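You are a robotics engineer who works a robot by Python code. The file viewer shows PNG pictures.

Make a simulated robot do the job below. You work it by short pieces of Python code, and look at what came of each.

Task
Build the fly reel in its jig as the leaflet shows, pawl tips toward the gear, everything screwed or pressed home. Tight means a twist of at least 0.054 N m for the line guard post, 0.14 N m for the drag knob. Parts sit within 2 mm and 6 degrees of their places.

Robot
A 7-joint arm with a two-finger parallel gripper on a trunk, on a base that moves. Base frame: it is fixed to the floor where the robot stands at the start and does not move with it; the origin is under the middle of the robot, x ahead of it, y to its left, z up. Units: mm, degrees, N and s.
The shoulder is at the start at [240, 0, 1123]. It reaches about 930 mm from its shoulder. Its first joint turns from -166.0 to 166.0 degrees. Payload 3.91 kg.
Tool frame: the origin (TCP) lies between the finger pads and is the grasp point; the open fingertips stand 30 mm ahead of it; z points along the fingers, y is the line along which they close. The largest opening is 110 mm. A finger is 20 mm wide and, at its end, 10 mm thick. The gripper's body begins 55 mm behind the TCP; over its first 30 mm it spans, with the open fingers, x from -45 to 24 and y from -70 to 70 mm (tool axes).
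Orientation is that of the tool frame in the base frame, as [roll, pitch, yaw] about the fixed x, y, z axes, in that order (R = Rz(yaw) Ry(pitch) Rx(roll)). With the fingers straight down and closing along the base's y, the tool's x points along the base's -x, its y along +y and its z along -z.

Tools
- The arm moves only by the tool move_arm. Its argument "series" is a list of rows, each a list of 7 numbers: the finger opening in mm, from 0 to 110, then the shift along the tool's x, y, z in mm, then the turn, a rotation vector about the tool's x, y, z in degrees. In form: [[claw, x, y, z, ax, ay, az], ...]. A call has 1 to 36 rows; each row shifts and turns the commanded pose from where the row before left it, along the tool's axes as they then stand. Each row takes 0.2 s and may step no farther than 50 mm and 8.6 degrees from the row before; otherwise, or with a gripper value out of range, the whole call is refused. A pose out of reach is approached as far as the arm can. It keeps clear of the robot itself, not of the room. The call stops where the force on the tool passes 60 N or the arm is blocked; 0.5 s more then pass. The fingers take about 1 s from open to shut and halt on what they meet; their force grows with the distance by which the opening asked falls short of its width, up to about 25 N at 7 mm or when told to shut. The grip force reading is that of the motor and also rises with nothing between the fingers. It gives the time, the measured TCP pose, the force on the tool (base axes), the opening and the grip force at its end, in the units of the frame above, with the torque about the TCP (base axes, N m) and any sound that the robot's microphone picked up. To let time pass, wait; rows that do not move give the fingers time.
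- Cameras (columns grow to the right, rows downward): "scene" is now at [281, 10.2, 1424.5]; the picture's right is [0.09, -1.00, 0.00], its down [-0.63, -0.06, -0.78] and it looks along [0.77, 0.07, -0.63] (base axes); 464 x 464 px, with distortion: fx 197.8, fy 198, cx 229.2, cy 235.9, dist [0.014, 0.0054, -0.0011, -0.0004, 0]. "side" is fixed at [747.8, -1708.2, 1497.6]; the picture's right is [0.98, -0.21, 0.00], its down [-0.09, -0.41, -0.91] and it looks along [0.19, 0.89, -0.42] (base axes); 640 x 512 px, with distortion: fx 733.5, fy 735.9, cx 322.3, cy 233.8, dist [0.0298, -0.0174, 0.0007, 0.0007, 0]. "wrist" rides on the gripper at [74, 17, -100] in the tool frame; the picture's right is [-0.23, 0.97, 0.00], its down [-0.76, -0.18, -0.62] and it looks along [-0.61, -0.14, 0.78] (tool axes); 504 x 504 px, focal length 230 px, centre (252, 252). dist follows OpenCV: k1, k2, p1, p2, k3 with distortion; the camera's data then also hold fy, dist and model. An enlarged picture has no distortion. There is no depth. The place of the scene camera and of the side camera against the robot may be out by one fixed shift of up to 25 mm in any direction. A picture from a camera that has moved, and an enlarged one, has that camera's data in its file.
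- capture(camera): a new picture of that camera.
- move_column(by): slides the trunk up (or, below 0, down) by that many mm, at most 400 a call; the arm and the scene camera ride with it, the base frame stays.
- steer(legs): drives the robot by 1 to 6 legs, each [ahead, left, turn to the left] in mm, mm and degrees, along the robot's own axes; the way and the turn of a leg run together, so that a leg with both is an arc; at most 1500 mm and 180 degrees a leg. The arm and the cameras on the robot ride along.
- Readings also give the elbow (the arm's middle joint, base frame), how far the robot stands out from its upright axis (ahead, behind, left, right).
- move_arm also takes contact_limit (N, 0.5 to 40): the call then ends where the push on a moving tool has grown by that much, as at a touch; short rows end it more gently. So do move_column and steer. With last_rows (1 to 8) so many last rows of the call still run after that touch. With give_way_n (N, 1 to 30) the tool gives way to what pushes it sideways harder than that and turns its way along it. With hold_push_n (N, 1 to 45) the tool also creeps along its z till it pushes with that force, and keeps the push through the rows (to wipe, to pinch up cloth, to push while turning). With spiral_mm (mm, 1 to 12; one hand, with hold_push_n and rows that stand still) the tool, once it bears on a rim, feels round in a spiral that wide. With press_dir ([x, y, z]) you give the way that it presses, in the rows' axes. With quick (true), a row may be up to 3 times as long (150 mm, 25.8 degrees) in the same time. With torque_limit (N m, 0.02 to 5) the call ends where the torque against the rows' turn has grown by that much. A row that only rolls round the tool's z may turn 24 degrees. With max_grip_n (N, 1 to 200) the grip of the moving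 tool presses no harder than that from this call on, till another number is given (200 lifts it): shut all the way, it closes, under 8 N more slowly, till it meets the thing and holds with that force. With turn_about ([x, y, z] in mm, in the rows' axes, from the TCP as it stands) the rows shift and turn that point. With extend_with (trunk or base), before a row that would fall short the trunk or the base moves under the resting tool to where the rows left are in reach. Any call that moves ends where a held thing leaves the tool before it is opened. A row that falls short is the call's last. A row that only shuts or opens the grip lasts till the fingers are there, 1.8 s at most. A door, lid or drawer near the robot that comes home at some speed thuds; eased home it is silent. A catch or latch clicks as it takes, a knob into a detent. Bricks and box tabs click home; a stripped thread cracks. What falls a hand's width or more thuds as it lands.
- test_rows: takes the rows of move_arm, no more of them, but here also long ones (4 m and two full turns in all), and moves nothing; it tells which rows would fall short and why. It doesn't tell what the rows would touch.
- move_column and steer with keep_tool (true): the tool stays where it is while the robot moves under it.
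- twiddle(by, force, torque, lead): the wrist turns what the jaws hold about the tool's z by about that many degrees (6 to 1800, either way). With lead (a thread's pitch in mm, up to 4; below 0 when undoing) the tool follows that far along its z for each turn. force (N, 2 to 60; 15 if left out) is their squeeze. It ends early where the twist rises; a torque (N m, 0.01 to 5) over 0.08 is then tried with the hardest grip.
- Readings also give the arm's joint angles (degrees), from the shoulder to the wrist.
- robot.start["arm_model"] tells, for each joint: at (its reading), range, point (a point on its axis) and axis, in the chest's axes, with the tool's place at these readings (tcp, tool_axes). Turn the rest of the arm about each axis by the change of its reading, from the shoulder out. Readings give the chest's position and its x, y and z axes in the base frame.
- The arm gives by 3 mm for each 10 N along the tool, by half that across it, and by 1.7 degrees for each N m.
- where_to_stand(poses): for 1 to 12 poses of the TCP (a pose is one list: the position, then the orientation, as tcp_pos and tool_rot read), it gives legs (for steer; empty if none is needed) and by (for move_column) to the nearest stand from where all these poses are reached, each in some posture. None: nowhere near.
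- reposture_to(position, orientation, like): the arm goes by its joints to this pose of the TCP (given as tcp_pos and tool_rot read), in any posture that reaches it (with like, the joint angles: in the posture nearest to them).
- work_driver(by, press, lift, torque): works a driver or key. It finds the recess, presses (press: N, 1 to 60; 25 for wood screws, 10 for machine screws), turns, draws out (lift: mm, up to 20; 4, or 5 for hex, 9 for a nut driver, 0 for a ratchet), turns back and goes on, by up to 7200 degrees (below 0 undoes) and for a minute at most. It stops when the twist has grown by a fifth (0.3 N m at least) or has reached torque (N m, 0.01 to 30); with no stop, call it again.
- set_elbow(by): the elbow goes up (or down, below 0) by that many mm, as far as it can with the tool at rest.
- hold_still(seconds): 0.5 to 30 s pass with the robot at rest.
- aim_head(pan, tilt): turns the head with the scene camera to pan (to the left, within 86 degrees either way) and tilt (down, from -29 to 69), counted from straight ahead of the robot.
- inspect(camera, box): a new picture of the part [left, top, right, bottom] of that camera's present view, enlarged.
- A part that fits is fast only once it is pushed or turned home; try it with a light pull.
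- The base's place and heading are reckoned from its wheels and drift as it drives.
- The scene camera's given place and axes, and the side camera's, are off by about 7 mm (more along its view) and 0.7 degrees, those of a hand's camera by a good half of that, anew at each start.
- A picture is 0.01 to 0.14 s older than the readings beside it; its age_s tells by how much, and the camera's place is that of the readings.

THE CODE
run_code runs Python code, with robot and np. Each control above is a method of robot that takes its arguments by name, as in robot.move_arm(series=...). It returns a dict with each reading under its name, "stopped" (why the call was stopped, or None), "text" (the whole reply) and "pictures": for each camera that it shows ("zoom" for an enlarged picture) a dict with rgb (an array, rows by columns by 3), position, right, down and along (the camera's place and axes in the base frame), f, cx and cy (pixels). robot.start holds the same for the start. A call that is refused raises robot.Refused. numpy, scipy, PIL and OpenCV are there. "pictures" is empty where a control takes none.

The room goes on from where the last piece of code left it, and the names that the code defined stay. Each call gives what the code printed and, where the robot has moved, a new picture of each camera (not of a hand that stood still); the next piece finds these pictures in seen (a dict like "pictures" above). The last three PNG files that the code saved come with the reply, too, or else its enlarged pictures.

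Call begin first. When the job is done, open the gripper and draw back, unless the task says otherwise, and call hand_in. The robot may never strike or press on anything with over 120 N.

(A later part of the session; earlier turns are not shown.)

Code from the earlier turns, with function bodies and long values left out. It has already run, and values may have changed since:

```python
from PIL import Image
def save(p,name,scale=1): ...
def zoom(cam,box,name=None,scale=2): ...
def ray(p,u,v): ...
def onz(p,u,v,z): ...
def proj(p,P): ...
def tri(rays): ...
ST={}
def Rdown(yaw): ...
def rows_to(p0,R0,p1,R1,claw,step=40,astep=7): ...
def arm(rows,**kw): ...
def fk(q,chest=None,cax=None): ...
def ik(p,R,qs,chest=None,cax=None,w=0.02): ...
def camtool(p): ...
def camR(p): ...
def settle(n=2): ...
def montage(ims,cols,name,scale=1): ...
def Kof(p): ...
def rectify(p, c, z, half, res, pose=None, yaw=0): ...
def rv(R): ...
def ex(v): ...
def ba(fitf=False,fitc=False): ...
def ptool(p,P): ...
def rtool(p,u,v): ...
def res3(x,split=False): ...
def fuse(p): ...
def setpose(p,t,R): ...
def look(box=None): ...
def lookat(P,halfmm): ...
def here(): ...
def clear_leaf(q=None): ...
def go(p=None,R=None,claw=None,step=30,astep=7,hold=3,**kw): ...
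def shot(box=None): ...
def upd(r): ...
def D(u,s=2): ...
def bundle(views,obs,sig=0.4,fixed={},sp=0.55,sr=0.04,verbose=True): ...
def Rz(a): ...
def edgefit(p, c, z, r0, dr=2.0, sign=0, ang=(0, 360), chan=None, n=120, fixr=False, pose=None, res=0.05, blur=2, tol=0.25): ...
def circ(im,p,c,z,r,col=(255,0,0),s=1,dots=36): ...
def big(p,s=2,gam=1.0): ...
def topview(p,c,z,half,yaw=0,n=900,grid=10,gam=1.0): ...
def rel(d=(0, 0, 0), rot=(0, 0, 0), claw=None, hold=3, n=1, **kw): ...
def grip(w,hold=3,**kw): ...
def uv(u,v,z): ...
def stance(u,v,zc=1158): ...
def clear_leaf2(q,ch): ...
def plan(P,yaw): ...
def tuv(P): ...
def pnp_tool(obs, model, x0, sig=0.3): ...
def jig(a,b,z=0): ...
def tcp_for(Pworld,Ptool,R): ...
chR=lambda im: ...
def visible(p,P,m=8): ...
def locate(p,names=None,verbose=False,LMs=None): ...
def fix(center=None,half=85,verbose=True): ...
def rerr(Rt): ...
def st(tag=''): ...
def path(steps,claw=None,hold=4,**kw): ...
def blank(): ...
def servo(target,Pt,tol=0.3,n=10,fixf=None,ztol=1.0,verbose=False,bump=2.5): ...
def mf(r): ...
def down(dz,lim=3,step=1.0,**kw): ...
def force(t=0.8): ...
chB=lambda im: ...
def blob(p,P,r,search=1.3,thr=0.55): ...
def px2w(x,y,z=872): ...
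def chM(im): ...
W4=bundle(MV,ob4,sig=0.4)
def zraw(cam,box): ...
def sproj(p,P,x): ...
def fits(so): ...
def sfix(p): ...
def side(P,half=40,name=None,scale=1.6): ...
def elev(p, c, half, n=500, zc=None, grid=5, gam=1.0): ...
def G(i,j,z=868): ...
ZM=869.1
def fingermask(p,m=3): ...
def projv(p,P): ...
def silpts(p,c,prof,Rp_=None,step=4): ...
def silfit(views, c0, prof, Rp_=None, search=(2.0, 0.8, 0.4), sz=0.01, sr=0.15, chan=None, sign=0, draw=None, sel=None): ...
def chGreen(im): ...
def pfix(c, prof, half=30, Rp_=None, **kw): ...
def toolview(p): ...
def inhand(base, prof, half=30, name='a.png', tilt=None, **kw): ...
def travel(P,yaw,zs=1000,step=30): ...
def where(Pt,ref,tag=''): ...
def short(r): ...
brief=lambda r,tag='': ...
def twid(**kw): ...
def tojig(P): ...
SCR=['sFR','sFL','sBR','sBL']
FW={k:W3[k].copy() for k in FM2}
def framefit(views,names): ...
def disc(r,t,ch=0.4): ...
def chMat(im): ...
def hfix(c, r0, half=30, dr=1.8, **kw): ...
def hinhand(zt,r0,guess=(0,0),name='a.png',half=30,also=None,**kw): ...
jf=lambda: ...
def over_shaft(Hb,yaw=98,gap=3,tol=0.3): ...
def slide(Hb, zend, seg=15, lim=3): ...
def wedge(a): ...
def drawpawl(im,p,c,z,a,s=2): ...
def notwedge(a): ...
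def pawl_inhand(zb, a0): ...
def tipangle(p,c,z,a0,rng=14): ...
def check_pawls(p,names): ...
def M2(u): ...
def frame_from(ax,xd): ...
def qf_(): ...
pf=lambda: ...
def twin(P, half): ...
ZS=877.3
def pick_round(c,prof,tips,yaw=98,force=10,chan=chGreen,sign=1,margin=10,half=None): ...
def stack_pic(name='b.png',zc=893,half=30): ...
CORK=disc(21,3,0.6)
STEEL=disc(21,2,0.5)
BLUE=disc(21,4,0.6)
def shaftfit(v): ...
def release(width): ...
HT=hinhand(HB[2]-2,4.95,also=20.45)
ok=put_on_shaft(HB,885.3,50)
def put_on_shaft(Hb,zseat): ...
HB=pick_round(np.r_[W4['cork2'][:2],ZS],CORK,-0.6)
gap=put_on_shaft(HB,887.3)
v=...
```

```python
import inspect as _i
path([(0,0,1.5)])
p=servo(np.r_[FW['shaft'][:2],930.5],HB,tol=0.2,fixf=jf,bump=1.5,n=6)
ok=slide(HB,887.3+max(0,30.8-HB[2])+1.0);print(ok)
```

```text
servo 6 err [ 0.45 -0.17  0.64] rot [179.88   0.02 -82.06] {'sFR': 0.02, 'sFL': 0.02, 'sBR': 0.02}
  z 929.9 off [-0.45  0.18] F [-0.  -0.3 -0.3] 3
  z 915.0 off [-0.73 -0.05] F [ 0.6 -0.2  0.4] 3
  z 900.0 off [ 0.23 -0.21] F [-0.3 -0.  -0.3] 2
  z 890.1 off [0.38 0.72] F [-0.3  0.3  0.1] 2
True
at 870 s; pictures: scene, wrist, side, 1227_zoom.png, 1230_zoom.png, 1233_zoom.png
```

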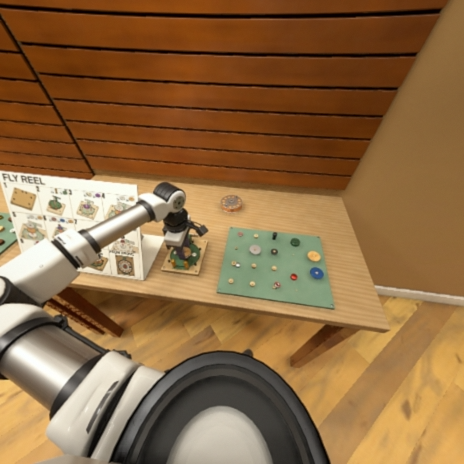

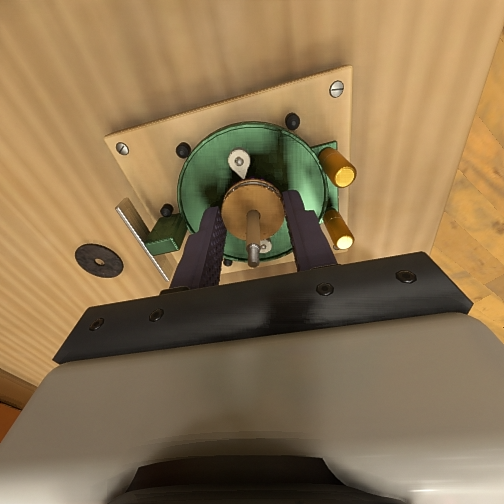

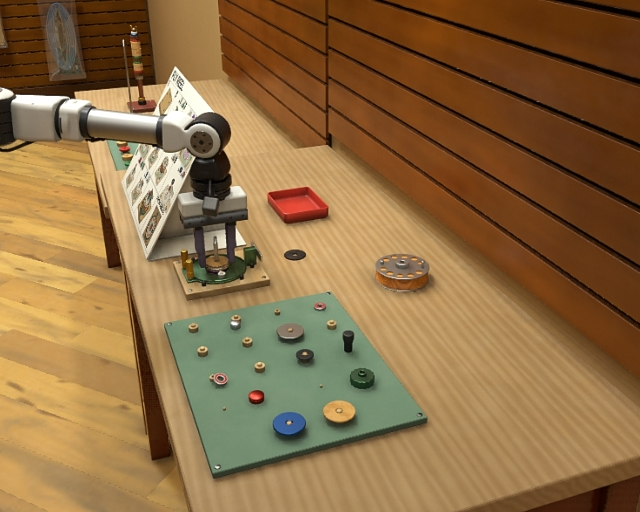

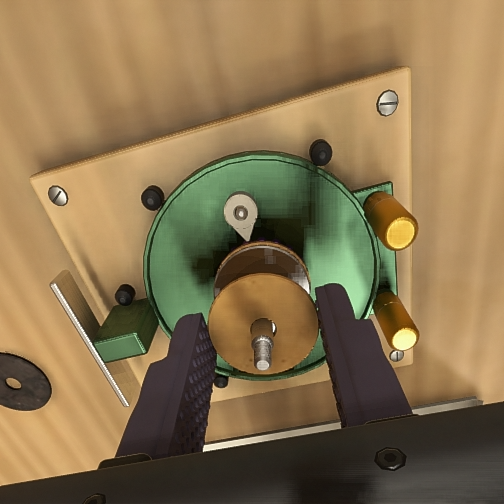

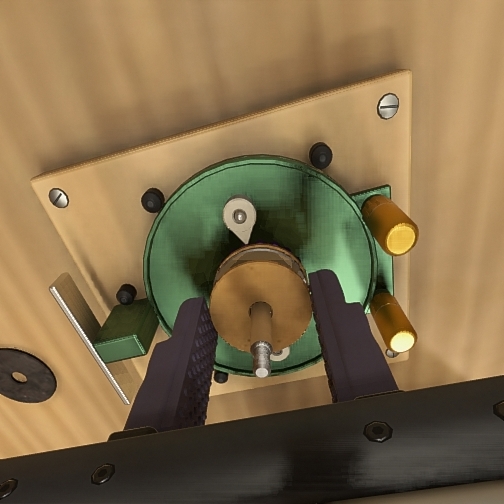

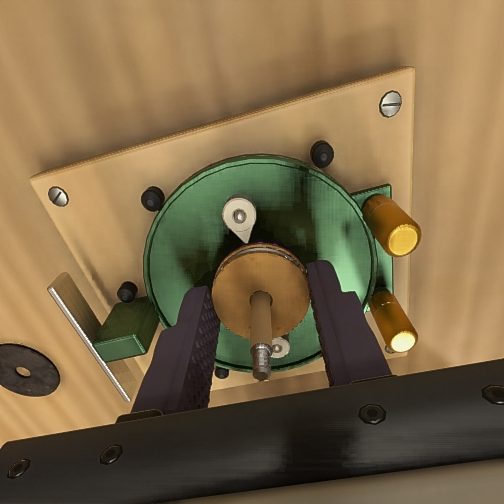

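```python
release(50);stack_pic()
HB=pick_round(np.r_[W4['steel2'][:2],ZS],STEEL,-1.0,sign=0,chan=None)
HT=hinhand(HB[2]-2,4.95,name='c.png');HB=HT+[0,0,2];print(HB)
```

```text
t 871.8 p [812.8, -542.8, 919.2] rot [179.9, 0.0, -82.1] F [0.1, 0.4, -0.2] T [0.0, 0.01, 0.0] w 49.6 g 0.1 ['mean force: [0.07, -0.15, 0.1]']
shaft moved [0.42 0.49] 2.06 1.0 3 True
found [ 0.52  0.05 -0.  ] -0.63 0.96
servo 1 err [-0.22  0.45 -0.53] rot [179.98  -0.07 -81.78] (-0.67, 0.96)
servo 4 err [-0.36  0.02  0.46] rot [-179.99   -0.02  -82.27] (-0.28, 0.62)
t 893.5 p [905.2, -773.4, 905.1] rot [180.0, 0.0, -82.3] F [0.0, -0.6, 0.5] T [0.04, 0.0, -0.01] w 40.6 g 9.7 ['mean force: [-0.09, -0.21, 0.23]']
in hand [-0.53 -0.07 28.54] -0.61 0.96
in hand [0.07 0.08 4.96] 1.0
[ 0.073  0.075 28.542]
at 896 s; pictures: scene, wrist, side, b.png, a.png, c.png
```

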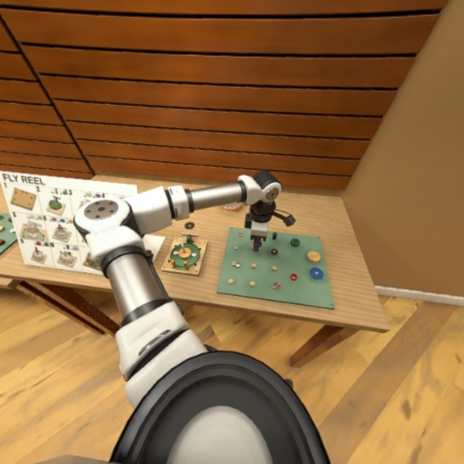

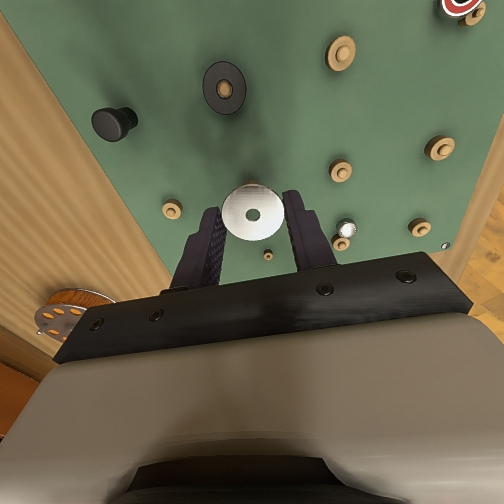

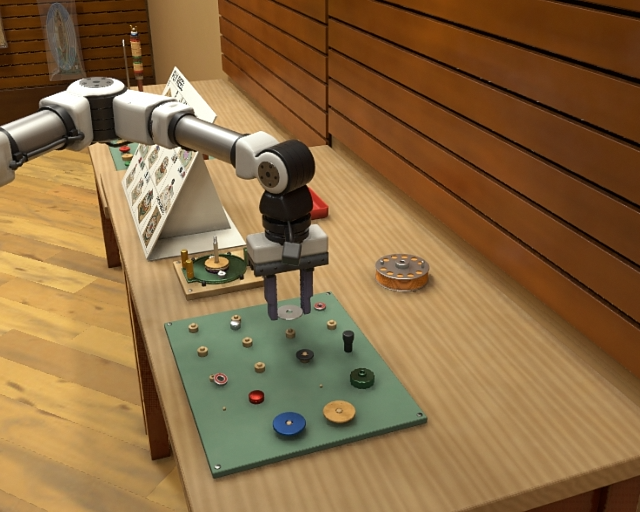

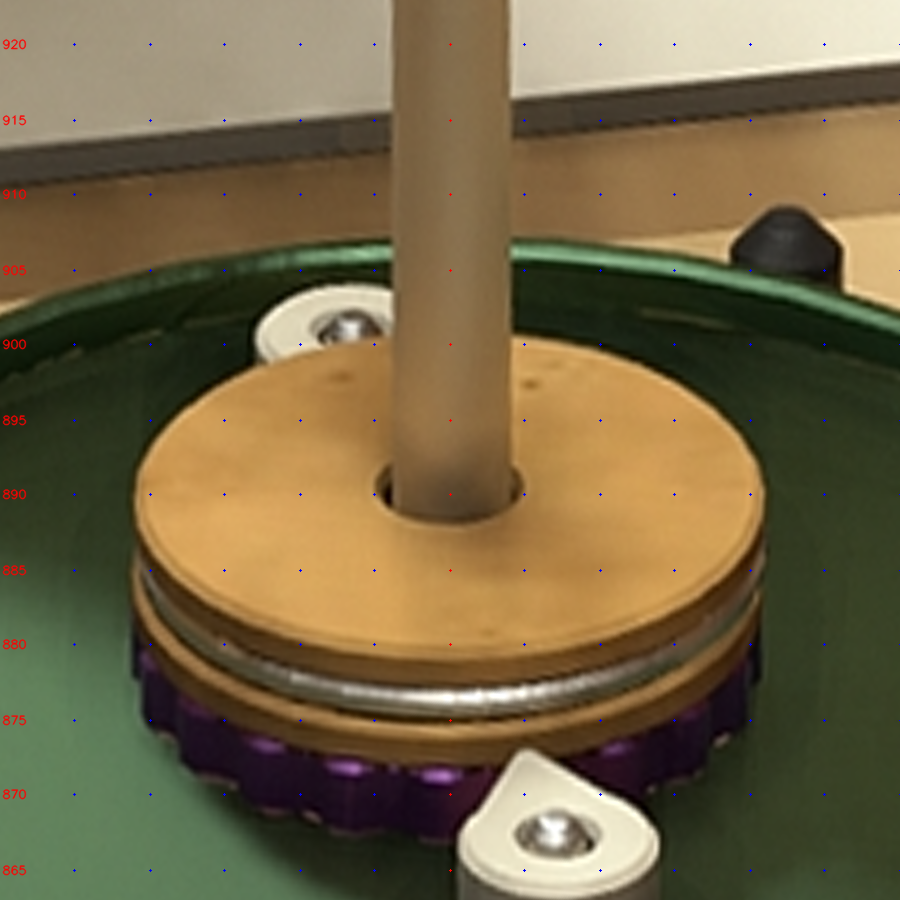

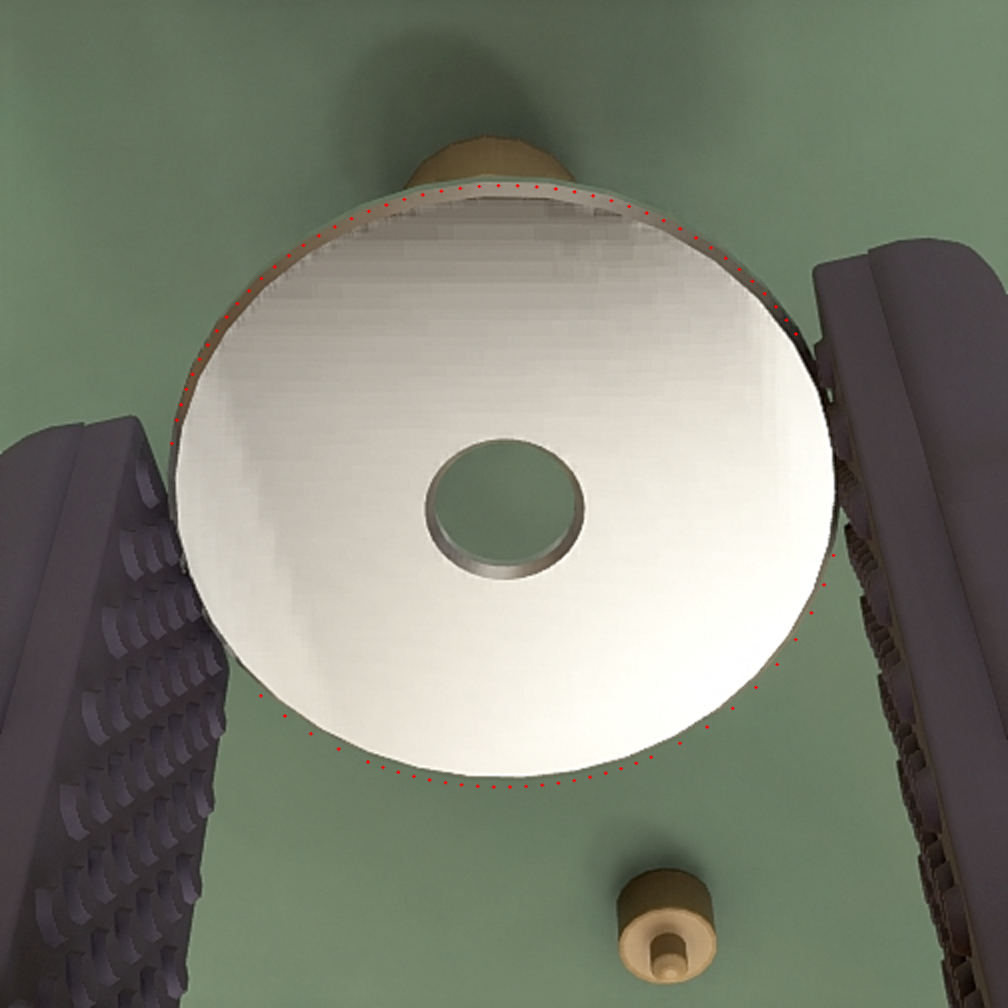

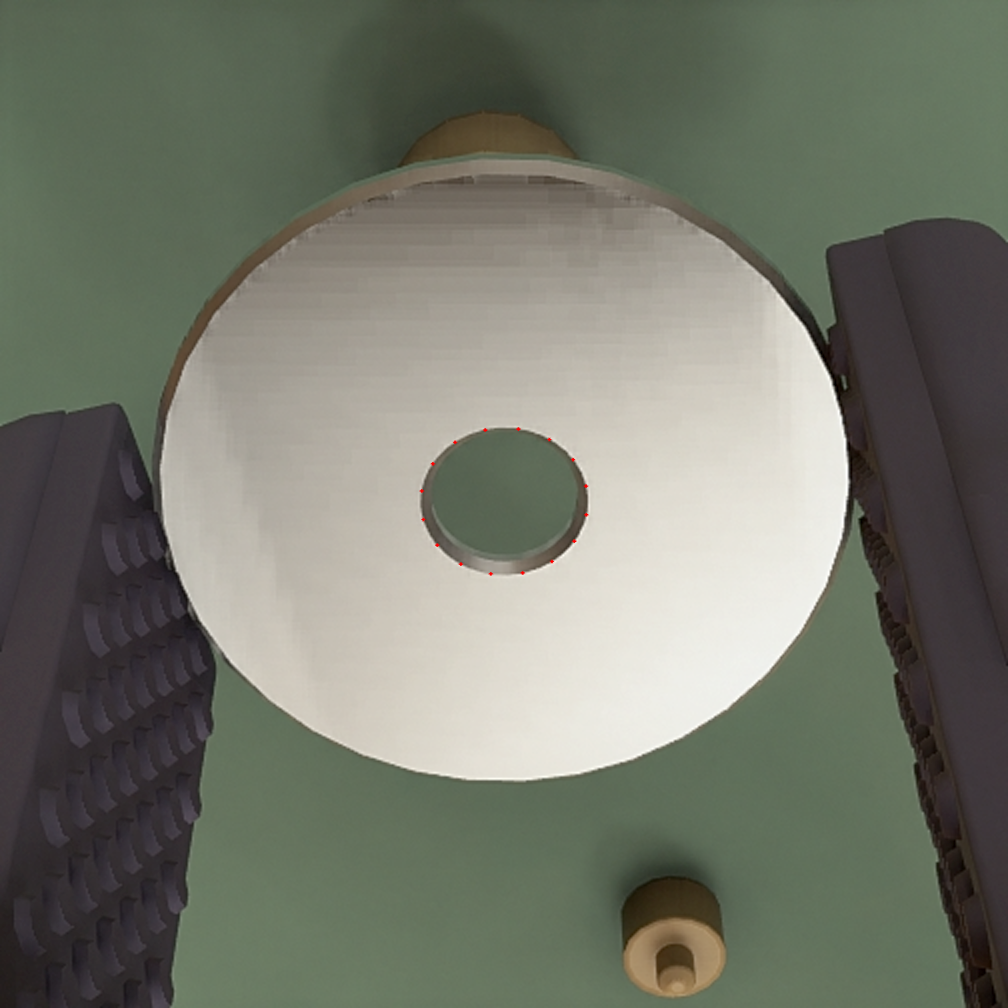

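```python
def put2(Hb,zseat,tries=3,extra=1.0):
    over_shaft(Hb,tol=0.4)
    zend=zseat+max(0,30.8-Hb[2])+extra
    ok=slide(Hb,931.5)
    if not ok: return False
    for k in range(tries):
        servo(np.r_[FW['shaft'][:2],931],Hb,tol=0.25,fixf=jf,bump=1.5,n=5)
        ok=slide(Hb,zend)
        if ok: break
        e=where(Hb,FW['shaft']);z=FW['shaft'][2]+e[2]
        if z<925: break
        path([(0,0,1.5)])
    e=where(Hb,FW['shaft']);print('gap',FW['shaft'][2]+e[2]-zseat);return ok
ok=put2(HB,890.3);print(ok)
if ok: release(50);stack_pic()
```

```text
servo 3 err [0.05 0.39 0.09] rot [180.    -0.   -81.71] {'sFR': 0.02, 'sFL': 0.02, 'sBR': 0.04}
  z 943.8 off [-0.07 -0.36] F [ 0.   0.2 -0.6] 3
  z 932.2 off [-0.08  0.68] F [-0.   0.2  0.1] 3
  z 932.1 off [-0.65 -0.59] F [ 0.  -0.2  0.1] 3
servo 5 err [-0.64 -0.94  0.46] rot [180.   -0.  -81.7] {'sFR': 0.03, 'sFL': 0.06, 'sBR': 0.06}
  z 930.5 off [0.67 0.94] F [0.1 0.  0. ] 3
STOPPED stopped in row 5: the force on the tool changed by as much as was asked; the commanded pose now lies on the row's line, as far along as the tool got
  stop at z 927.7 off [ 0.56 -0.05] [-0.6, -0.3, -0.9]
 part-ref [  0.57  -0.04 -13.17] rot [-180.    -0.   -81.7] 3
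servo 5 err [-0.31 -0.52 -0.86] rot [-180.     -0.02  -81.7 ] {'sFR': 0.03, 'sFL': 0.0, 'sBR': 0.02}
  z 931.8 off [0.33 0.52] F [ 0.   0.3 -0. ] 3
  z 916.3 off [ 0.29 -0.32] F [-0.3 -0.   0.1] 3
  z 901.2 off [-0.61  0.04] F [0.5 0.3 0.1] 2
  z 892.9 off [ 0.36 -0.24] F [ 0.1  0.1 -0.2] 2
 part-ref [  0.39  -0.24 -47.94] rot [-180.     0.   -81.7] 2
gap 2.6023783039061072
True
t 934.5 p [813.1, -543.8, 920.8] rot [-180.0, 0.0, -81.7] F [-0.2, -0.4, 0.1] T [0.01, -0.03, -0.01] w 49.8 g 0.1 ['mean force: [-0.15, -0.01, 0.11]']
shaft moved [ 0.16 -0.01] 2.04 1.0 3 True
at 938 s; pictures: scene, wrist, side, b.png
```

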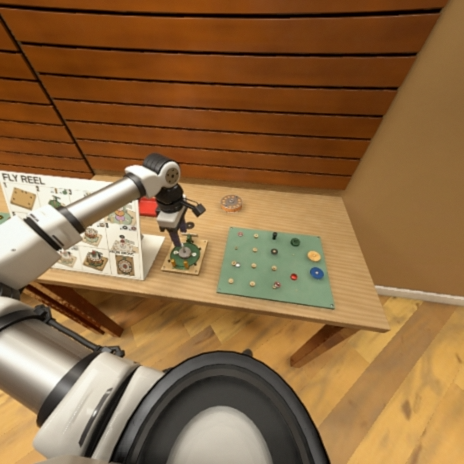

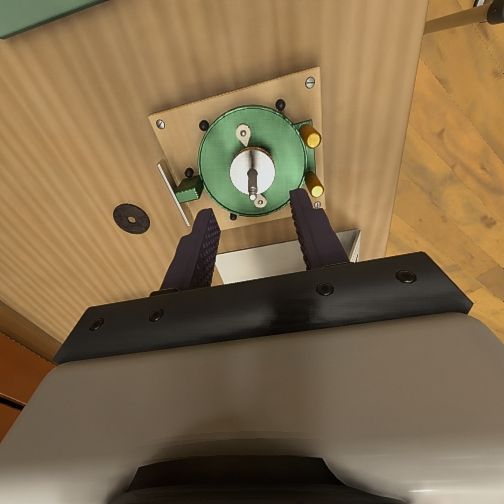

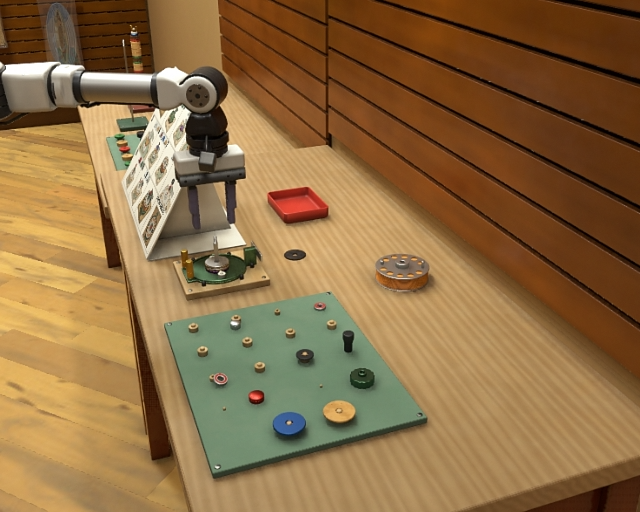

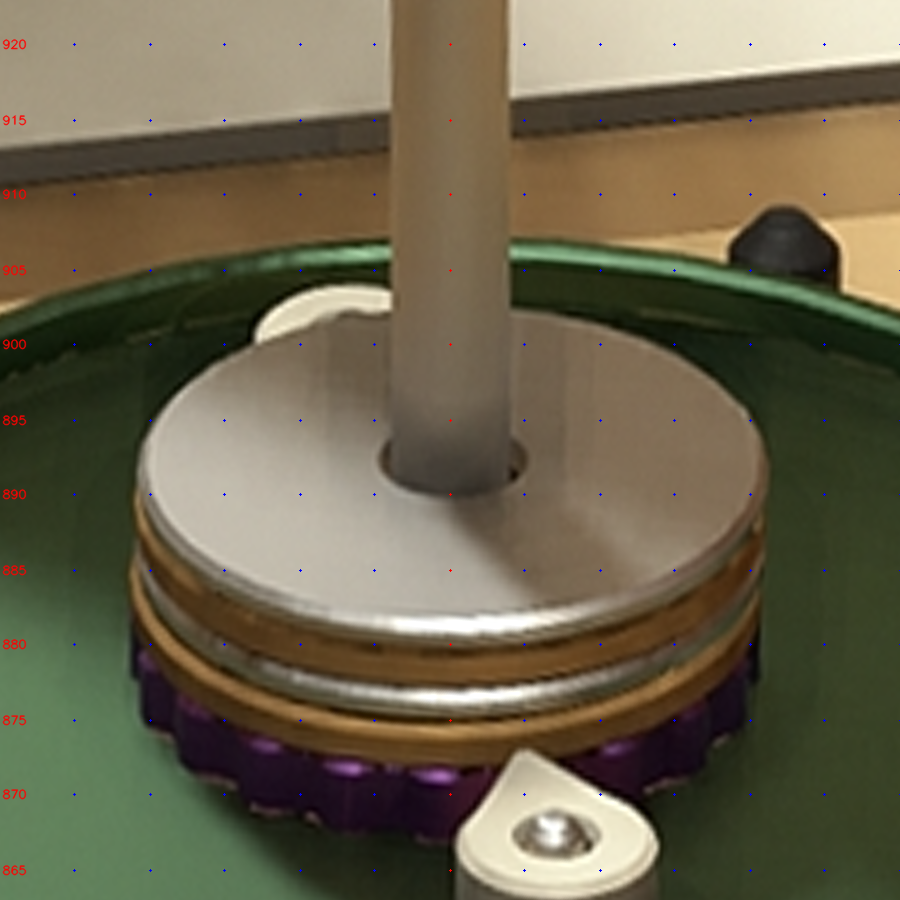

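```python
print(W4,CORK,BLUE)
HB=pick_round(np.r_[W4['cork3'][:2],ZS],CORK,-1.0)
HT=hinhand(HB[2]-3,4.95,name='c.png');print(HB,HT)
```

```text
{'steel1': array([ 759.369, -725.582,  878.968]), 'steel2': array([ 903.989, -773.033,  878.431]), 'cork1': array([ 769.181, -792.839,  879.231]), 'cork2': array([ 846.296, -850.517,  879.241]), 'cork3': array([ 933.418, -975.497,  878.965]), 'blue': array([ 866.026, -985.296,  880.635]), 'black': array([ 913.741, -840.424,  879.353])} [(20.4, 0), (21, 0.6), (21, 2.4), (20.4, 3)] [(20.4, 0), (21, 0.6), (21, 3.4), (20.4, 4)]
found [-0.6  -0.03  0.  ] 0.13 1.0
servo 1 err [-0.29 -0.83 -0.78] rot [179.93   0.01 -82.18] (0.04, 1.0)
servo 1 err [ 0.1   0.14 -0.29] rot [179.94   0.01 -82.19] (0.03, 1.0)
t 953.4 p [934.0, -976.1, 906.7] rot [179.9, 0.0, -82.2] F [-0.5, 0.3, 0.2] T [-0.02, 0.02, 0.0] w 40.3 g 9.2 ['mean force: [-0.27, -0.13, -0.23]']
in hand [-0.22  0.08 29.29] -0.02 0.98
in hand [-0.21  0.08  4.97] 0.96
[-0.215  0.078 29.285] [-0.21   0.085 26.285]
at 956 s; pictures: scene, wrist, side, a.png, c.png
```

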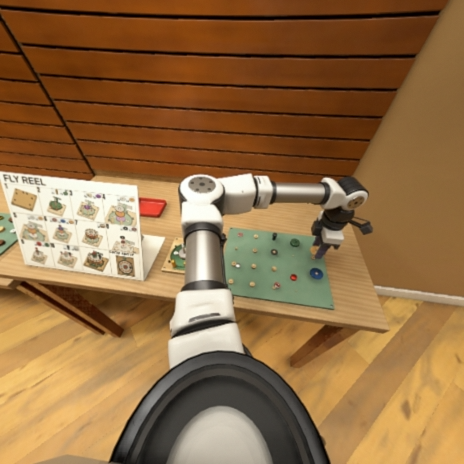

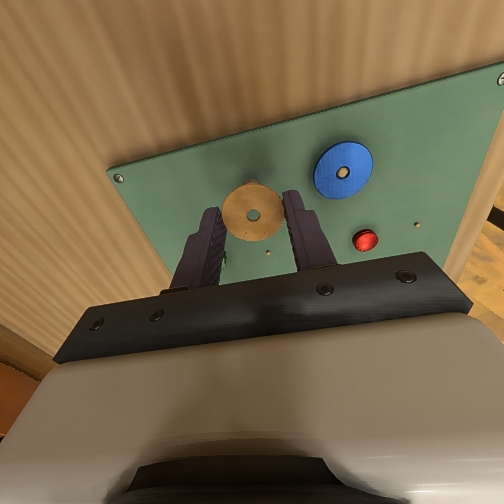

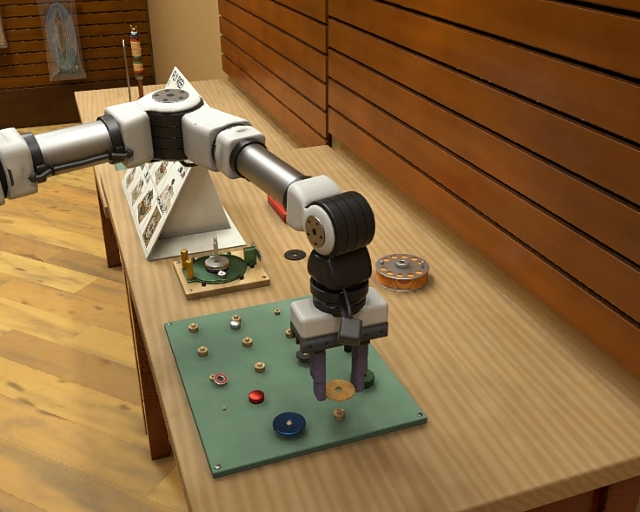

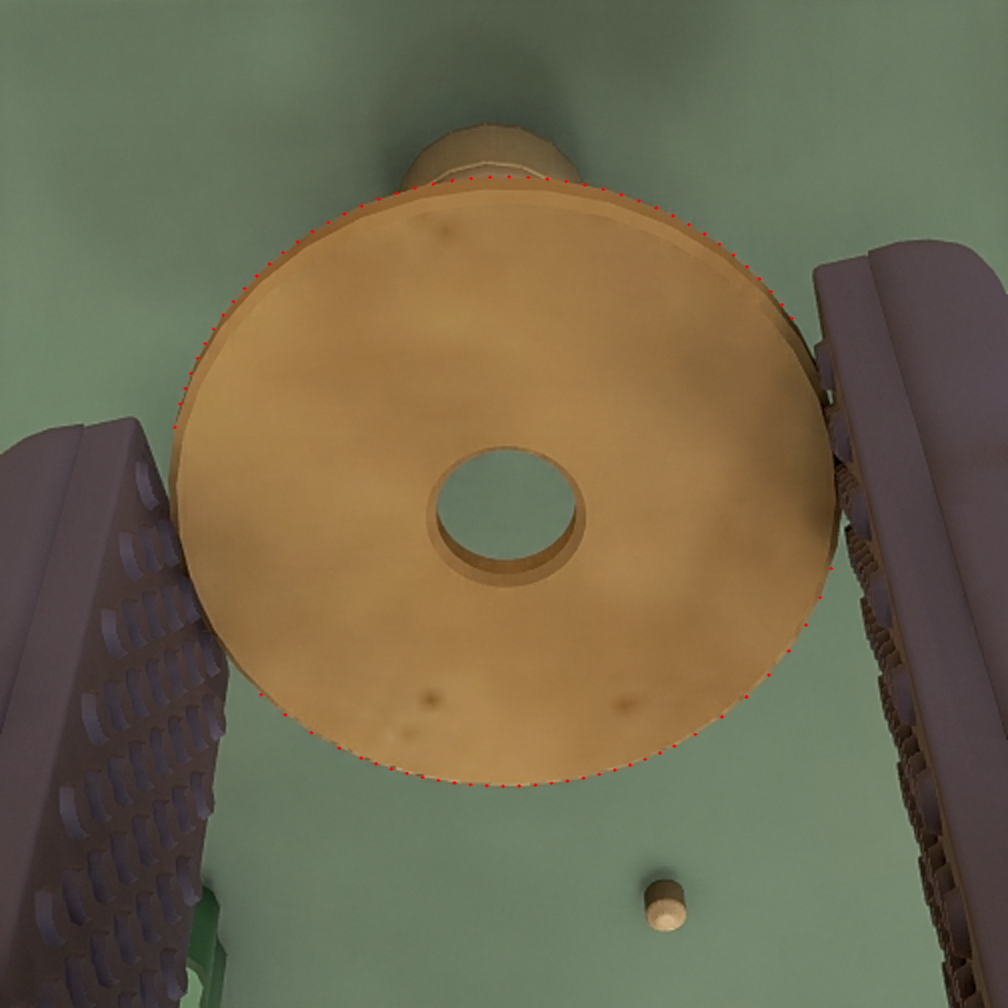

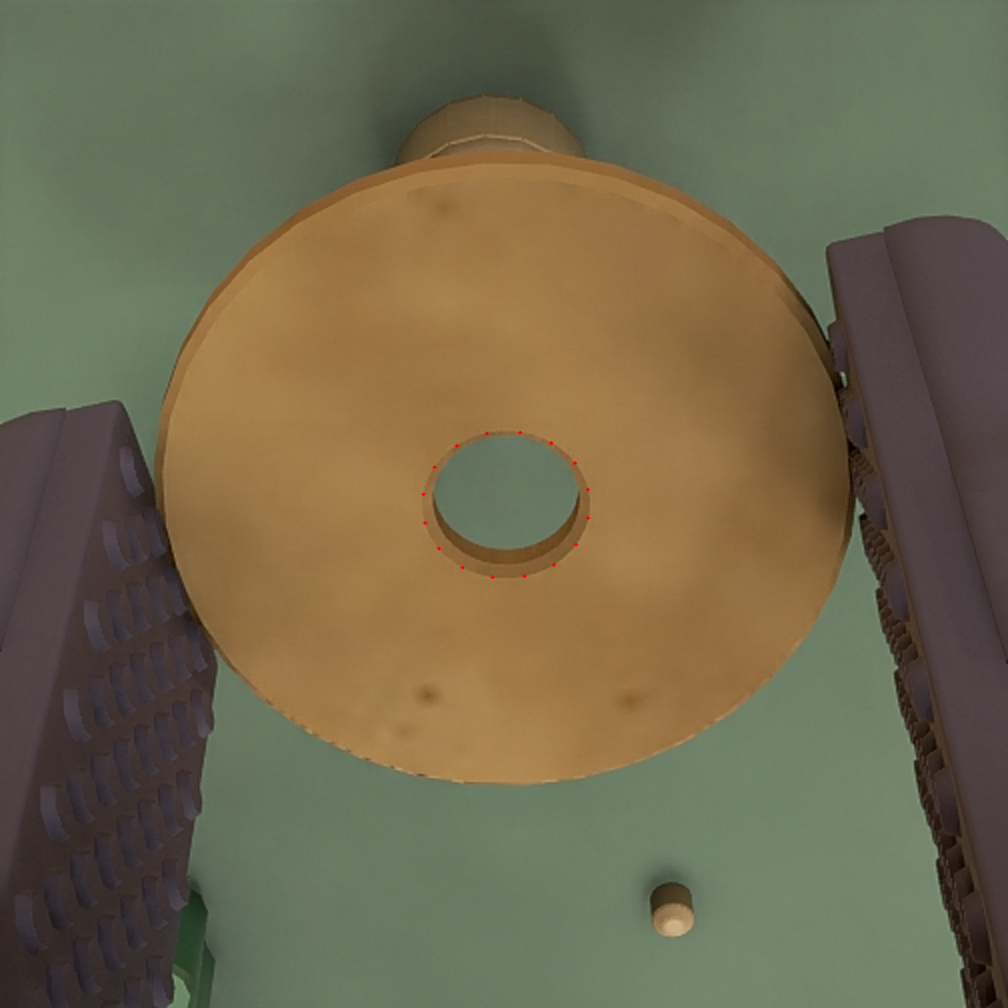

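```python
ok=put2(HB,892.3);print(ok)
if ok:
    release(50);stack_pic()
    HB=pick_round(np.r_[W4['blue'][:2],ZS],BLUE,-0.5,sign=0,chan=None)
    HT=hinhand(HB[2]-4,4.95,name='c.png');print(HB,HT)
```

```text
servo 5 err [-0.31  0.24  0.35] rot [179.93  -0.01 -81.67] {'sFR': 0.0, 'sFL': 0.04, 'sBR': 0.06}
  z 943.5 off [ 0.32 -0.25] F [ 0.3 -0.3 -0.2] 3
  z 931.6 off [-0.24 -0.25] F [-0.   0.  -0.2] 3
servo 5 err [ 0.17 -0.1   0.44] rot [179.92  -0.01 -81.69] {'sFR': 0.01, 'sFL': 0.03, 'sBR': 0.02}
  z 930.6 off [-0.15  0.13] F [-0.1 -0.4  0.3] 3
  z 916.8 off [ 0.   -0.57] F [ 0.   0.3 -0.1] 3
  z 901.5 off [-0.14  0.14] F [0.  0.2 0. ] 2
  z 895.1 off [-0.26  0.47] F [-0.2 -0.1 -0.4] 2
 part-ref [ -0.23   0.47 -45.75] rot [179.9  -0.  -81.7] 2
gap 2.7981900913758864
True
t 988.4 p [812.2, -542.3, 923.5] rot [179.9, 0.0, -81.7] F [-0.8, -1.1, 0.5] T [0.02, 0.01, 0.01] w 49.7 g 0.1 ['mean force: [0.02, 0.05, -0.06]']
shaft moved [0.05 0.35] 2.04 1.0 2 True
found [-0.36  0.74 -0.  ] -0.58 0.85
servo 1 err [-0.03  0.54 -1.03] rot [179.9   -0.1  -82.02] (-0.57, 0.83)
servo 1 err [ 0.11 -0.39  0.14] rot [179.92  -0.1  -82.01] (-0.55, 0.8)
t 1007.7 p [866.6, -984.6, 906.4] rot [179.9, -0.1, -82.0] F [-0.2, -0.7, -0.1] T [-0.01, -0.02, 0.03] w 40.5 g 9.6 ['mean force: [0.25, 0.11, 0.29]']
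in hand [ 0.98  0.09 29.36] -0.09 0.98
in hand [0.92 0.06 4.97] 1.0
[ 0.985  0.09  29.356] [ 0.916  0.065 25.356]
at 1010 s; pictures: scene, wrist, side, b.png, a.png, c.png
```

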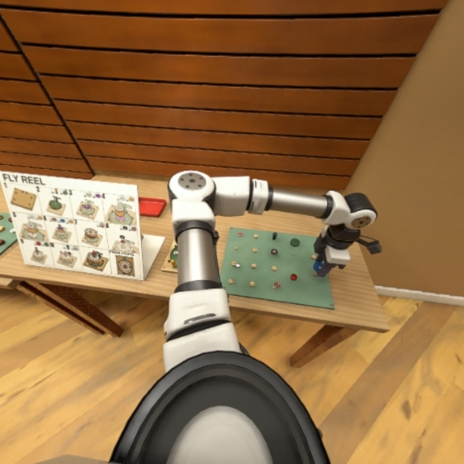

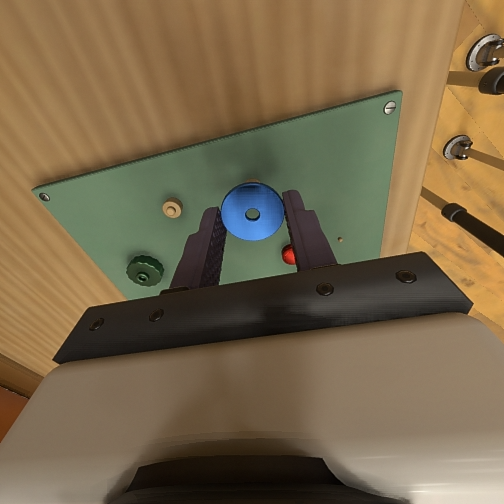

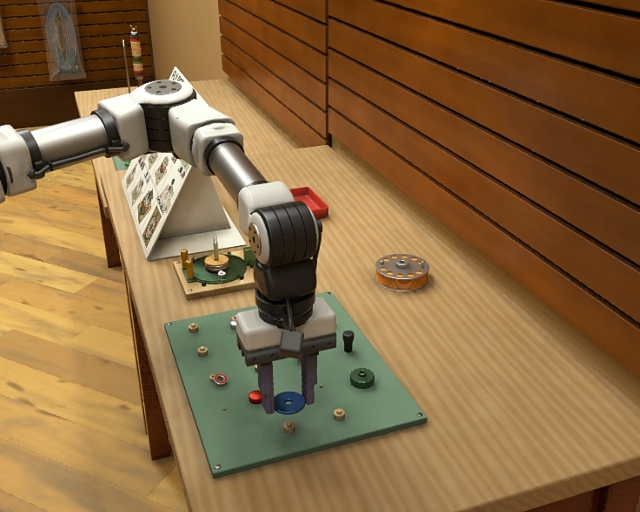

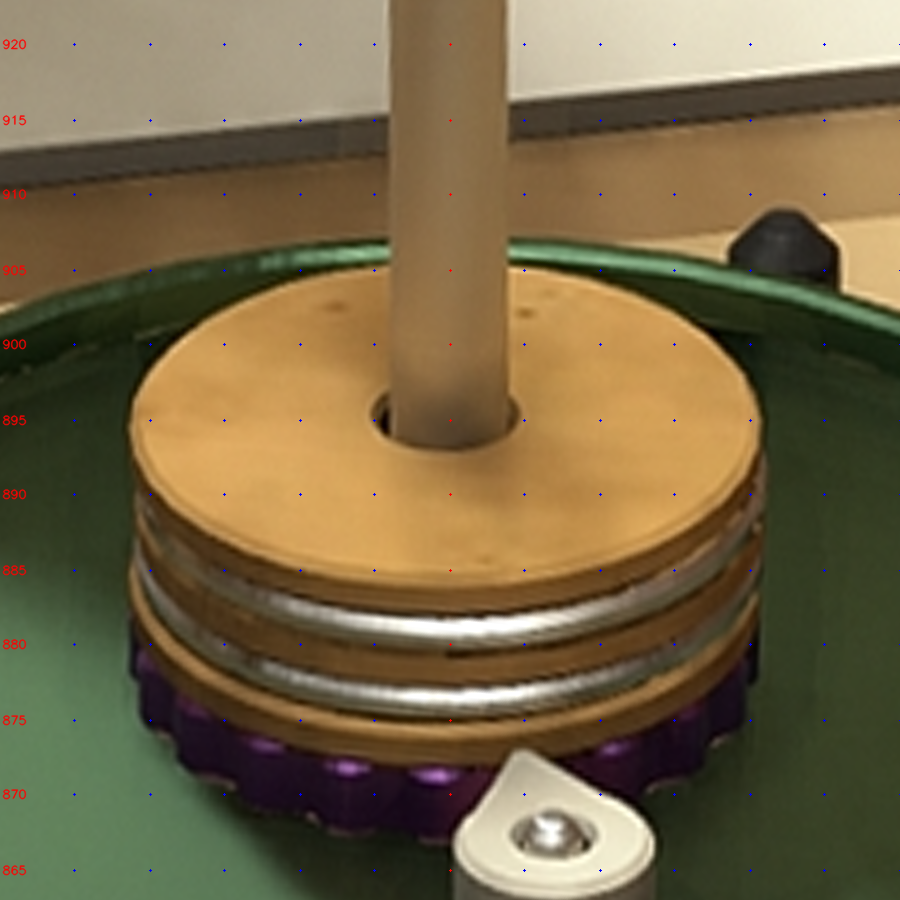

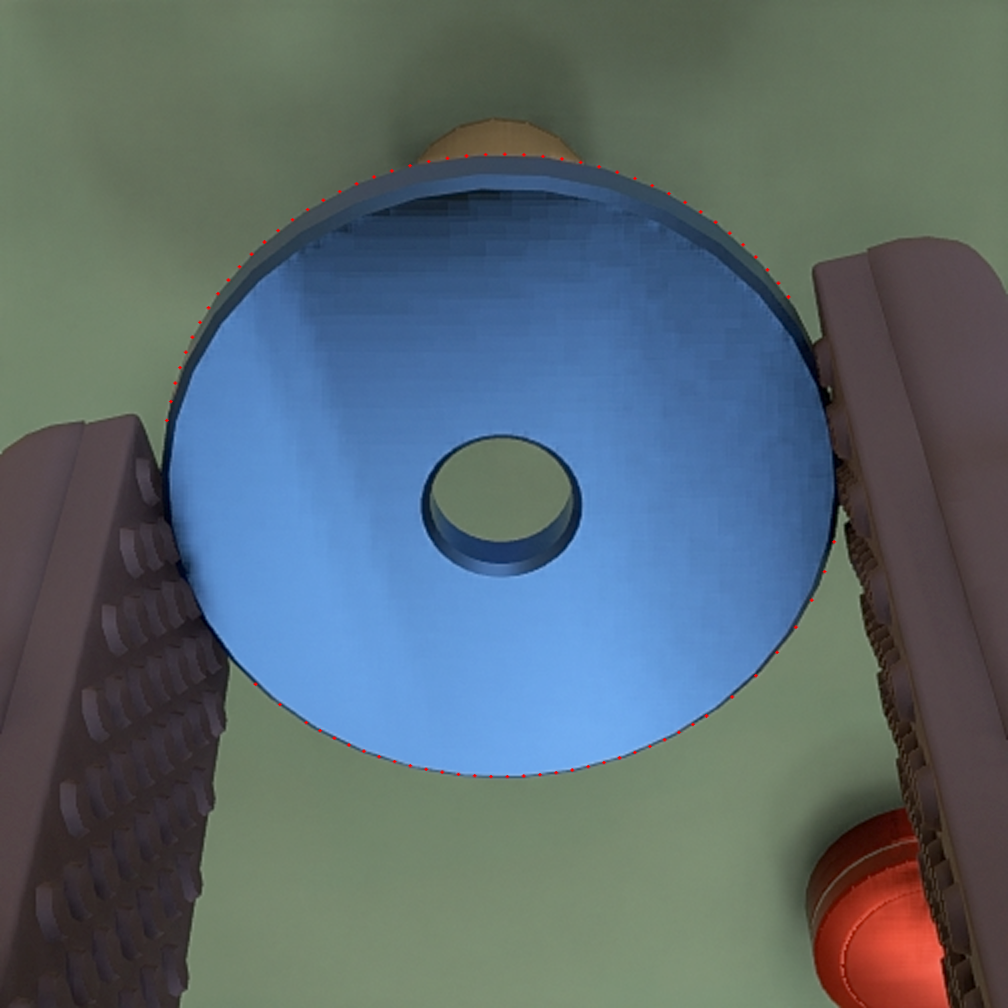

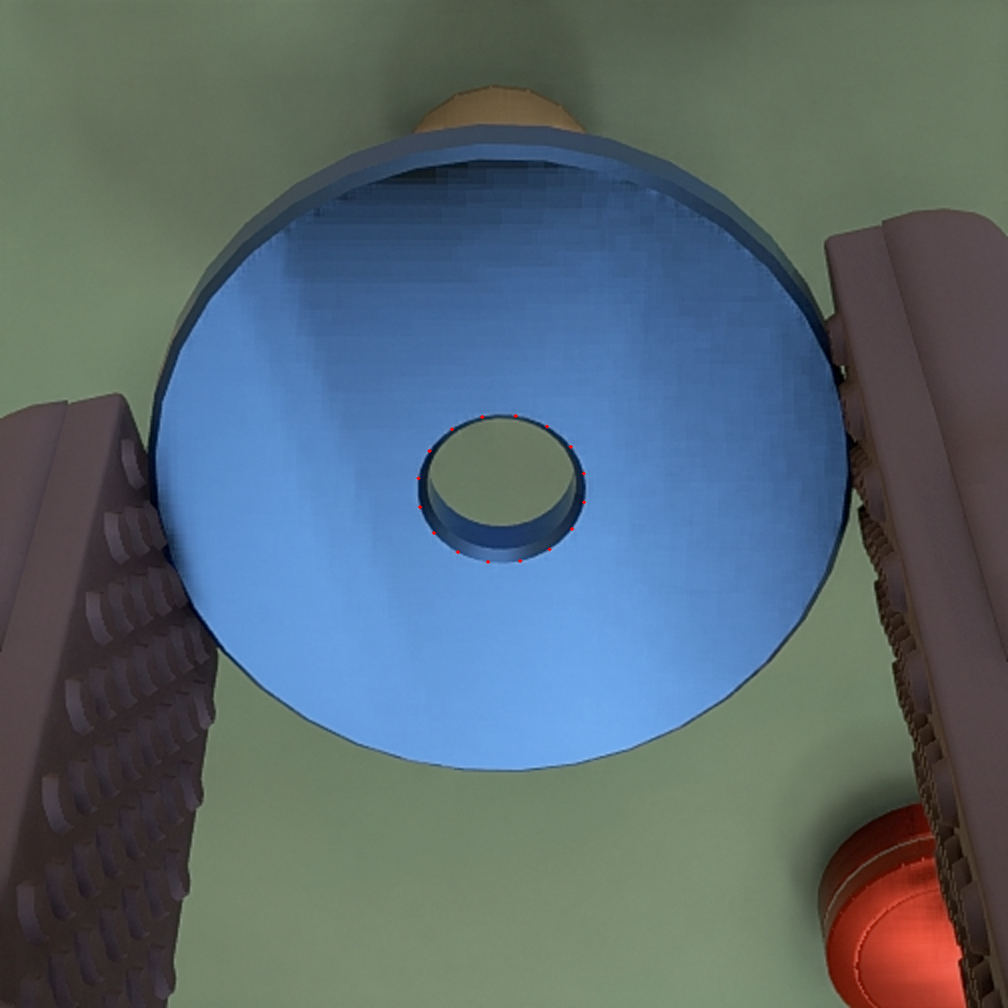

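```python
ok=put2(HB,895.3);print(ok)
if ok:
    release(50);stack_pic()
    B1=uv(853,-834,ZM);print(B1,G(3,0,ZM),tuv(G(3,0,ZM)),tuv(W4['steel2']))
    side(B1+[0,0,3],60,'a.png')
```

```text
servo 9 err [-0.15 -0.19 -0.54] rot [-179.5    -0.2   -81.95] {'sFR': 0.09, 'sFL': 0.11, 'sBR': 0.11}
  z 944.4 off [0.16 0.18] F [-0.4  0.2 -0.4] 3
  z 931.5 off [ 0.5  -0.04] F [ 0.1  0.2 -0.2] 3
servo 5 err [ 0.04 -0.56  0.58] rot [-179.52   -0.23  -81.97] {'sFR': 0.07, 'sFL': 0.08, 'sBR': 0.09}
  z 930.4 off [-0.05  0.55] F [-0.1 -0.  -0.4] 3
STOPPED stopped in row 5: the force on the tool changed by as much as was asked; the commanded pose now lies on the row's line, as far along as the tool got
  stop at z 927.7 off [0.35 0.65] [0.1, -0.3, -0.5]
 part-ref [  0.34   0.66 -13.13] rot [-179.5   -0.1  -81.9] 3
servo 5 err [-0.46 -0.69 -0.36] rot [-179.49   -0.24  -81.94] {'sFR': 0.1, 'sFL': 0.11, 'sBR': 0.13}
  z 931.3 off [0.48 0.68] F [ 0.3 -0.2 -0. ] 3
  z 916.1 off [ 0.19 -0.78] F [ 0.  -0.  -0.4] 3
  z 897.3 off [ 0.22 -0.55] F [-0.2  0.7 -0.5] 2
 part-ref [  0.24  -0.54 -43.48] rot [-179.5   -0.1  -81.9] 2
gap 2.0668569785648288
True
t 1054.1 p [812.4, -541.7, 925.5] rot [-179.5, -0.1, -81.9] F [0.4, -1.3, 0.6] T [-0.01, -0.01, 0.0] w 49.5 g 0.0 ['mean force: [-0.2, 0.32, -0.06]']
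shaft moved [ 0.26 -0.14] 2.03 1.0 3 True
[ 964.459 -702.129  869.1  ] [ 961.428 -695.901  869.1  ] [ 850.9 -827.4  869.1] [ 782.929 -895.433  878.431]
at 1057 s; pictures: scene, wrist, side, b.png, a.png
```

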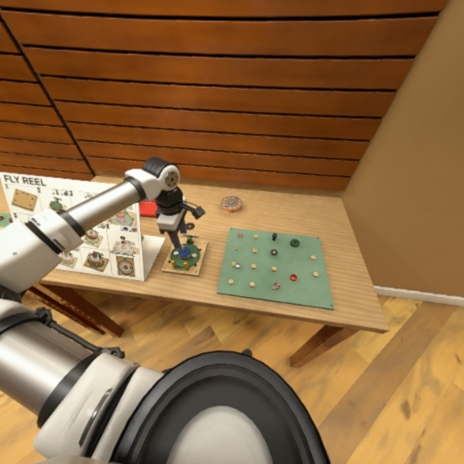

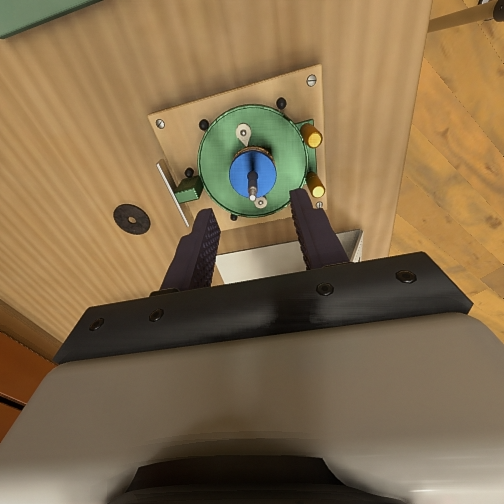

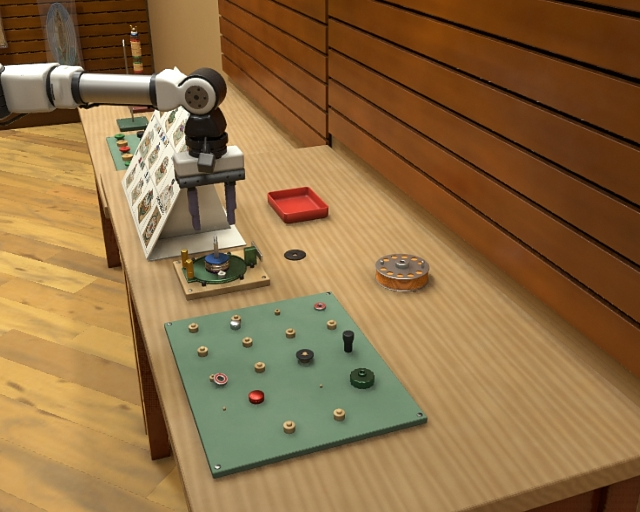

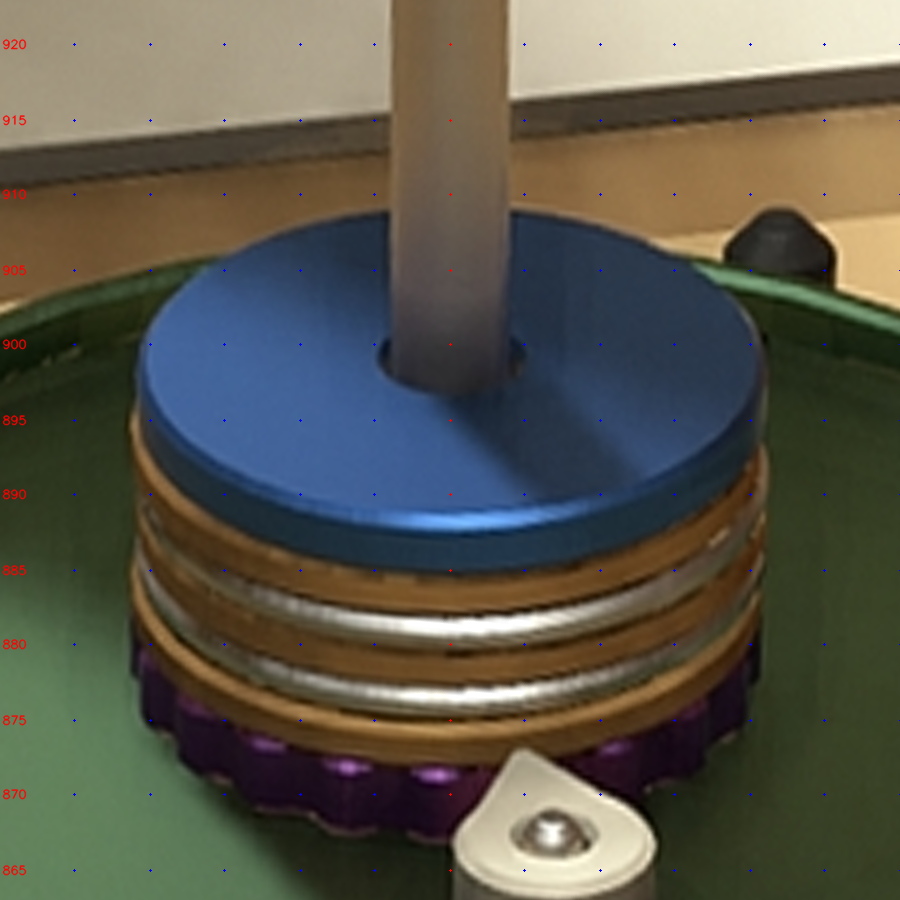

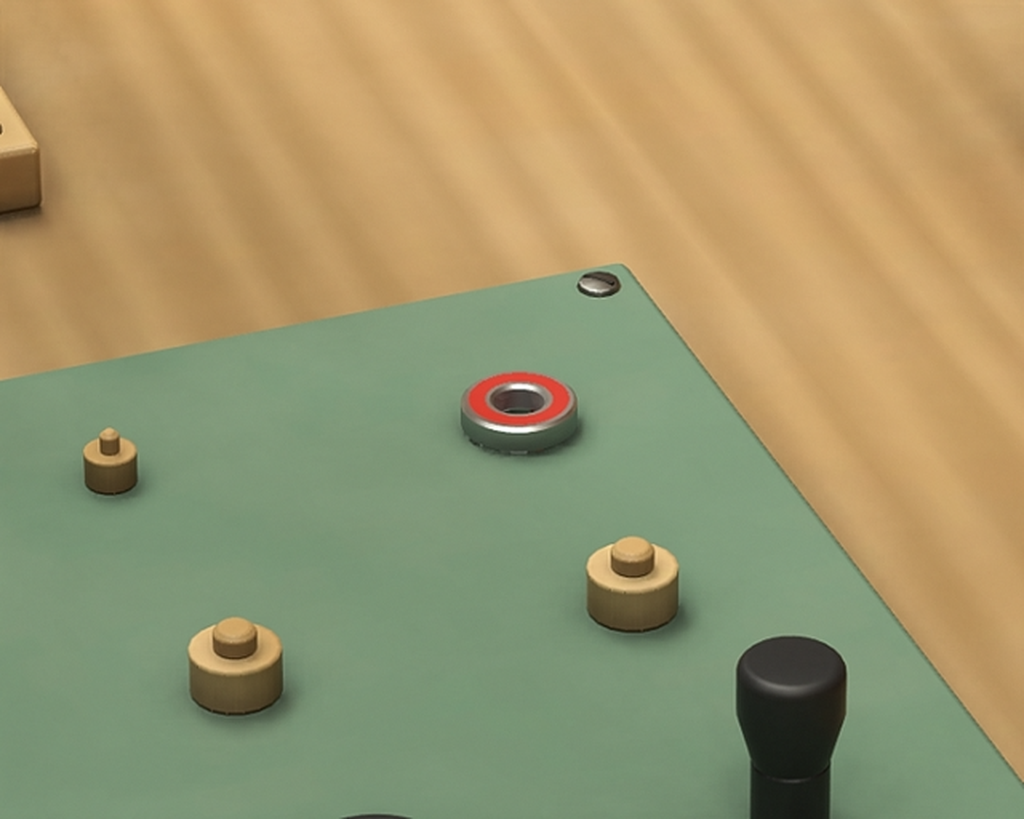

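```python
travel(B1,98);grip(32)
go(B1+[0,0,52],Rdown(98),step=10)
p=lookat(B1+[0,0,4],25);Image.fromarray(big(p,2,0.8)).save('a.png')
Image.fromarray(topview(p,B1[:2],ZM+5,20,0,800,grid=5)).save('b.png')
```

```text
at 1064 s; pictures: scene, wrist, side, a.png, b.png
```

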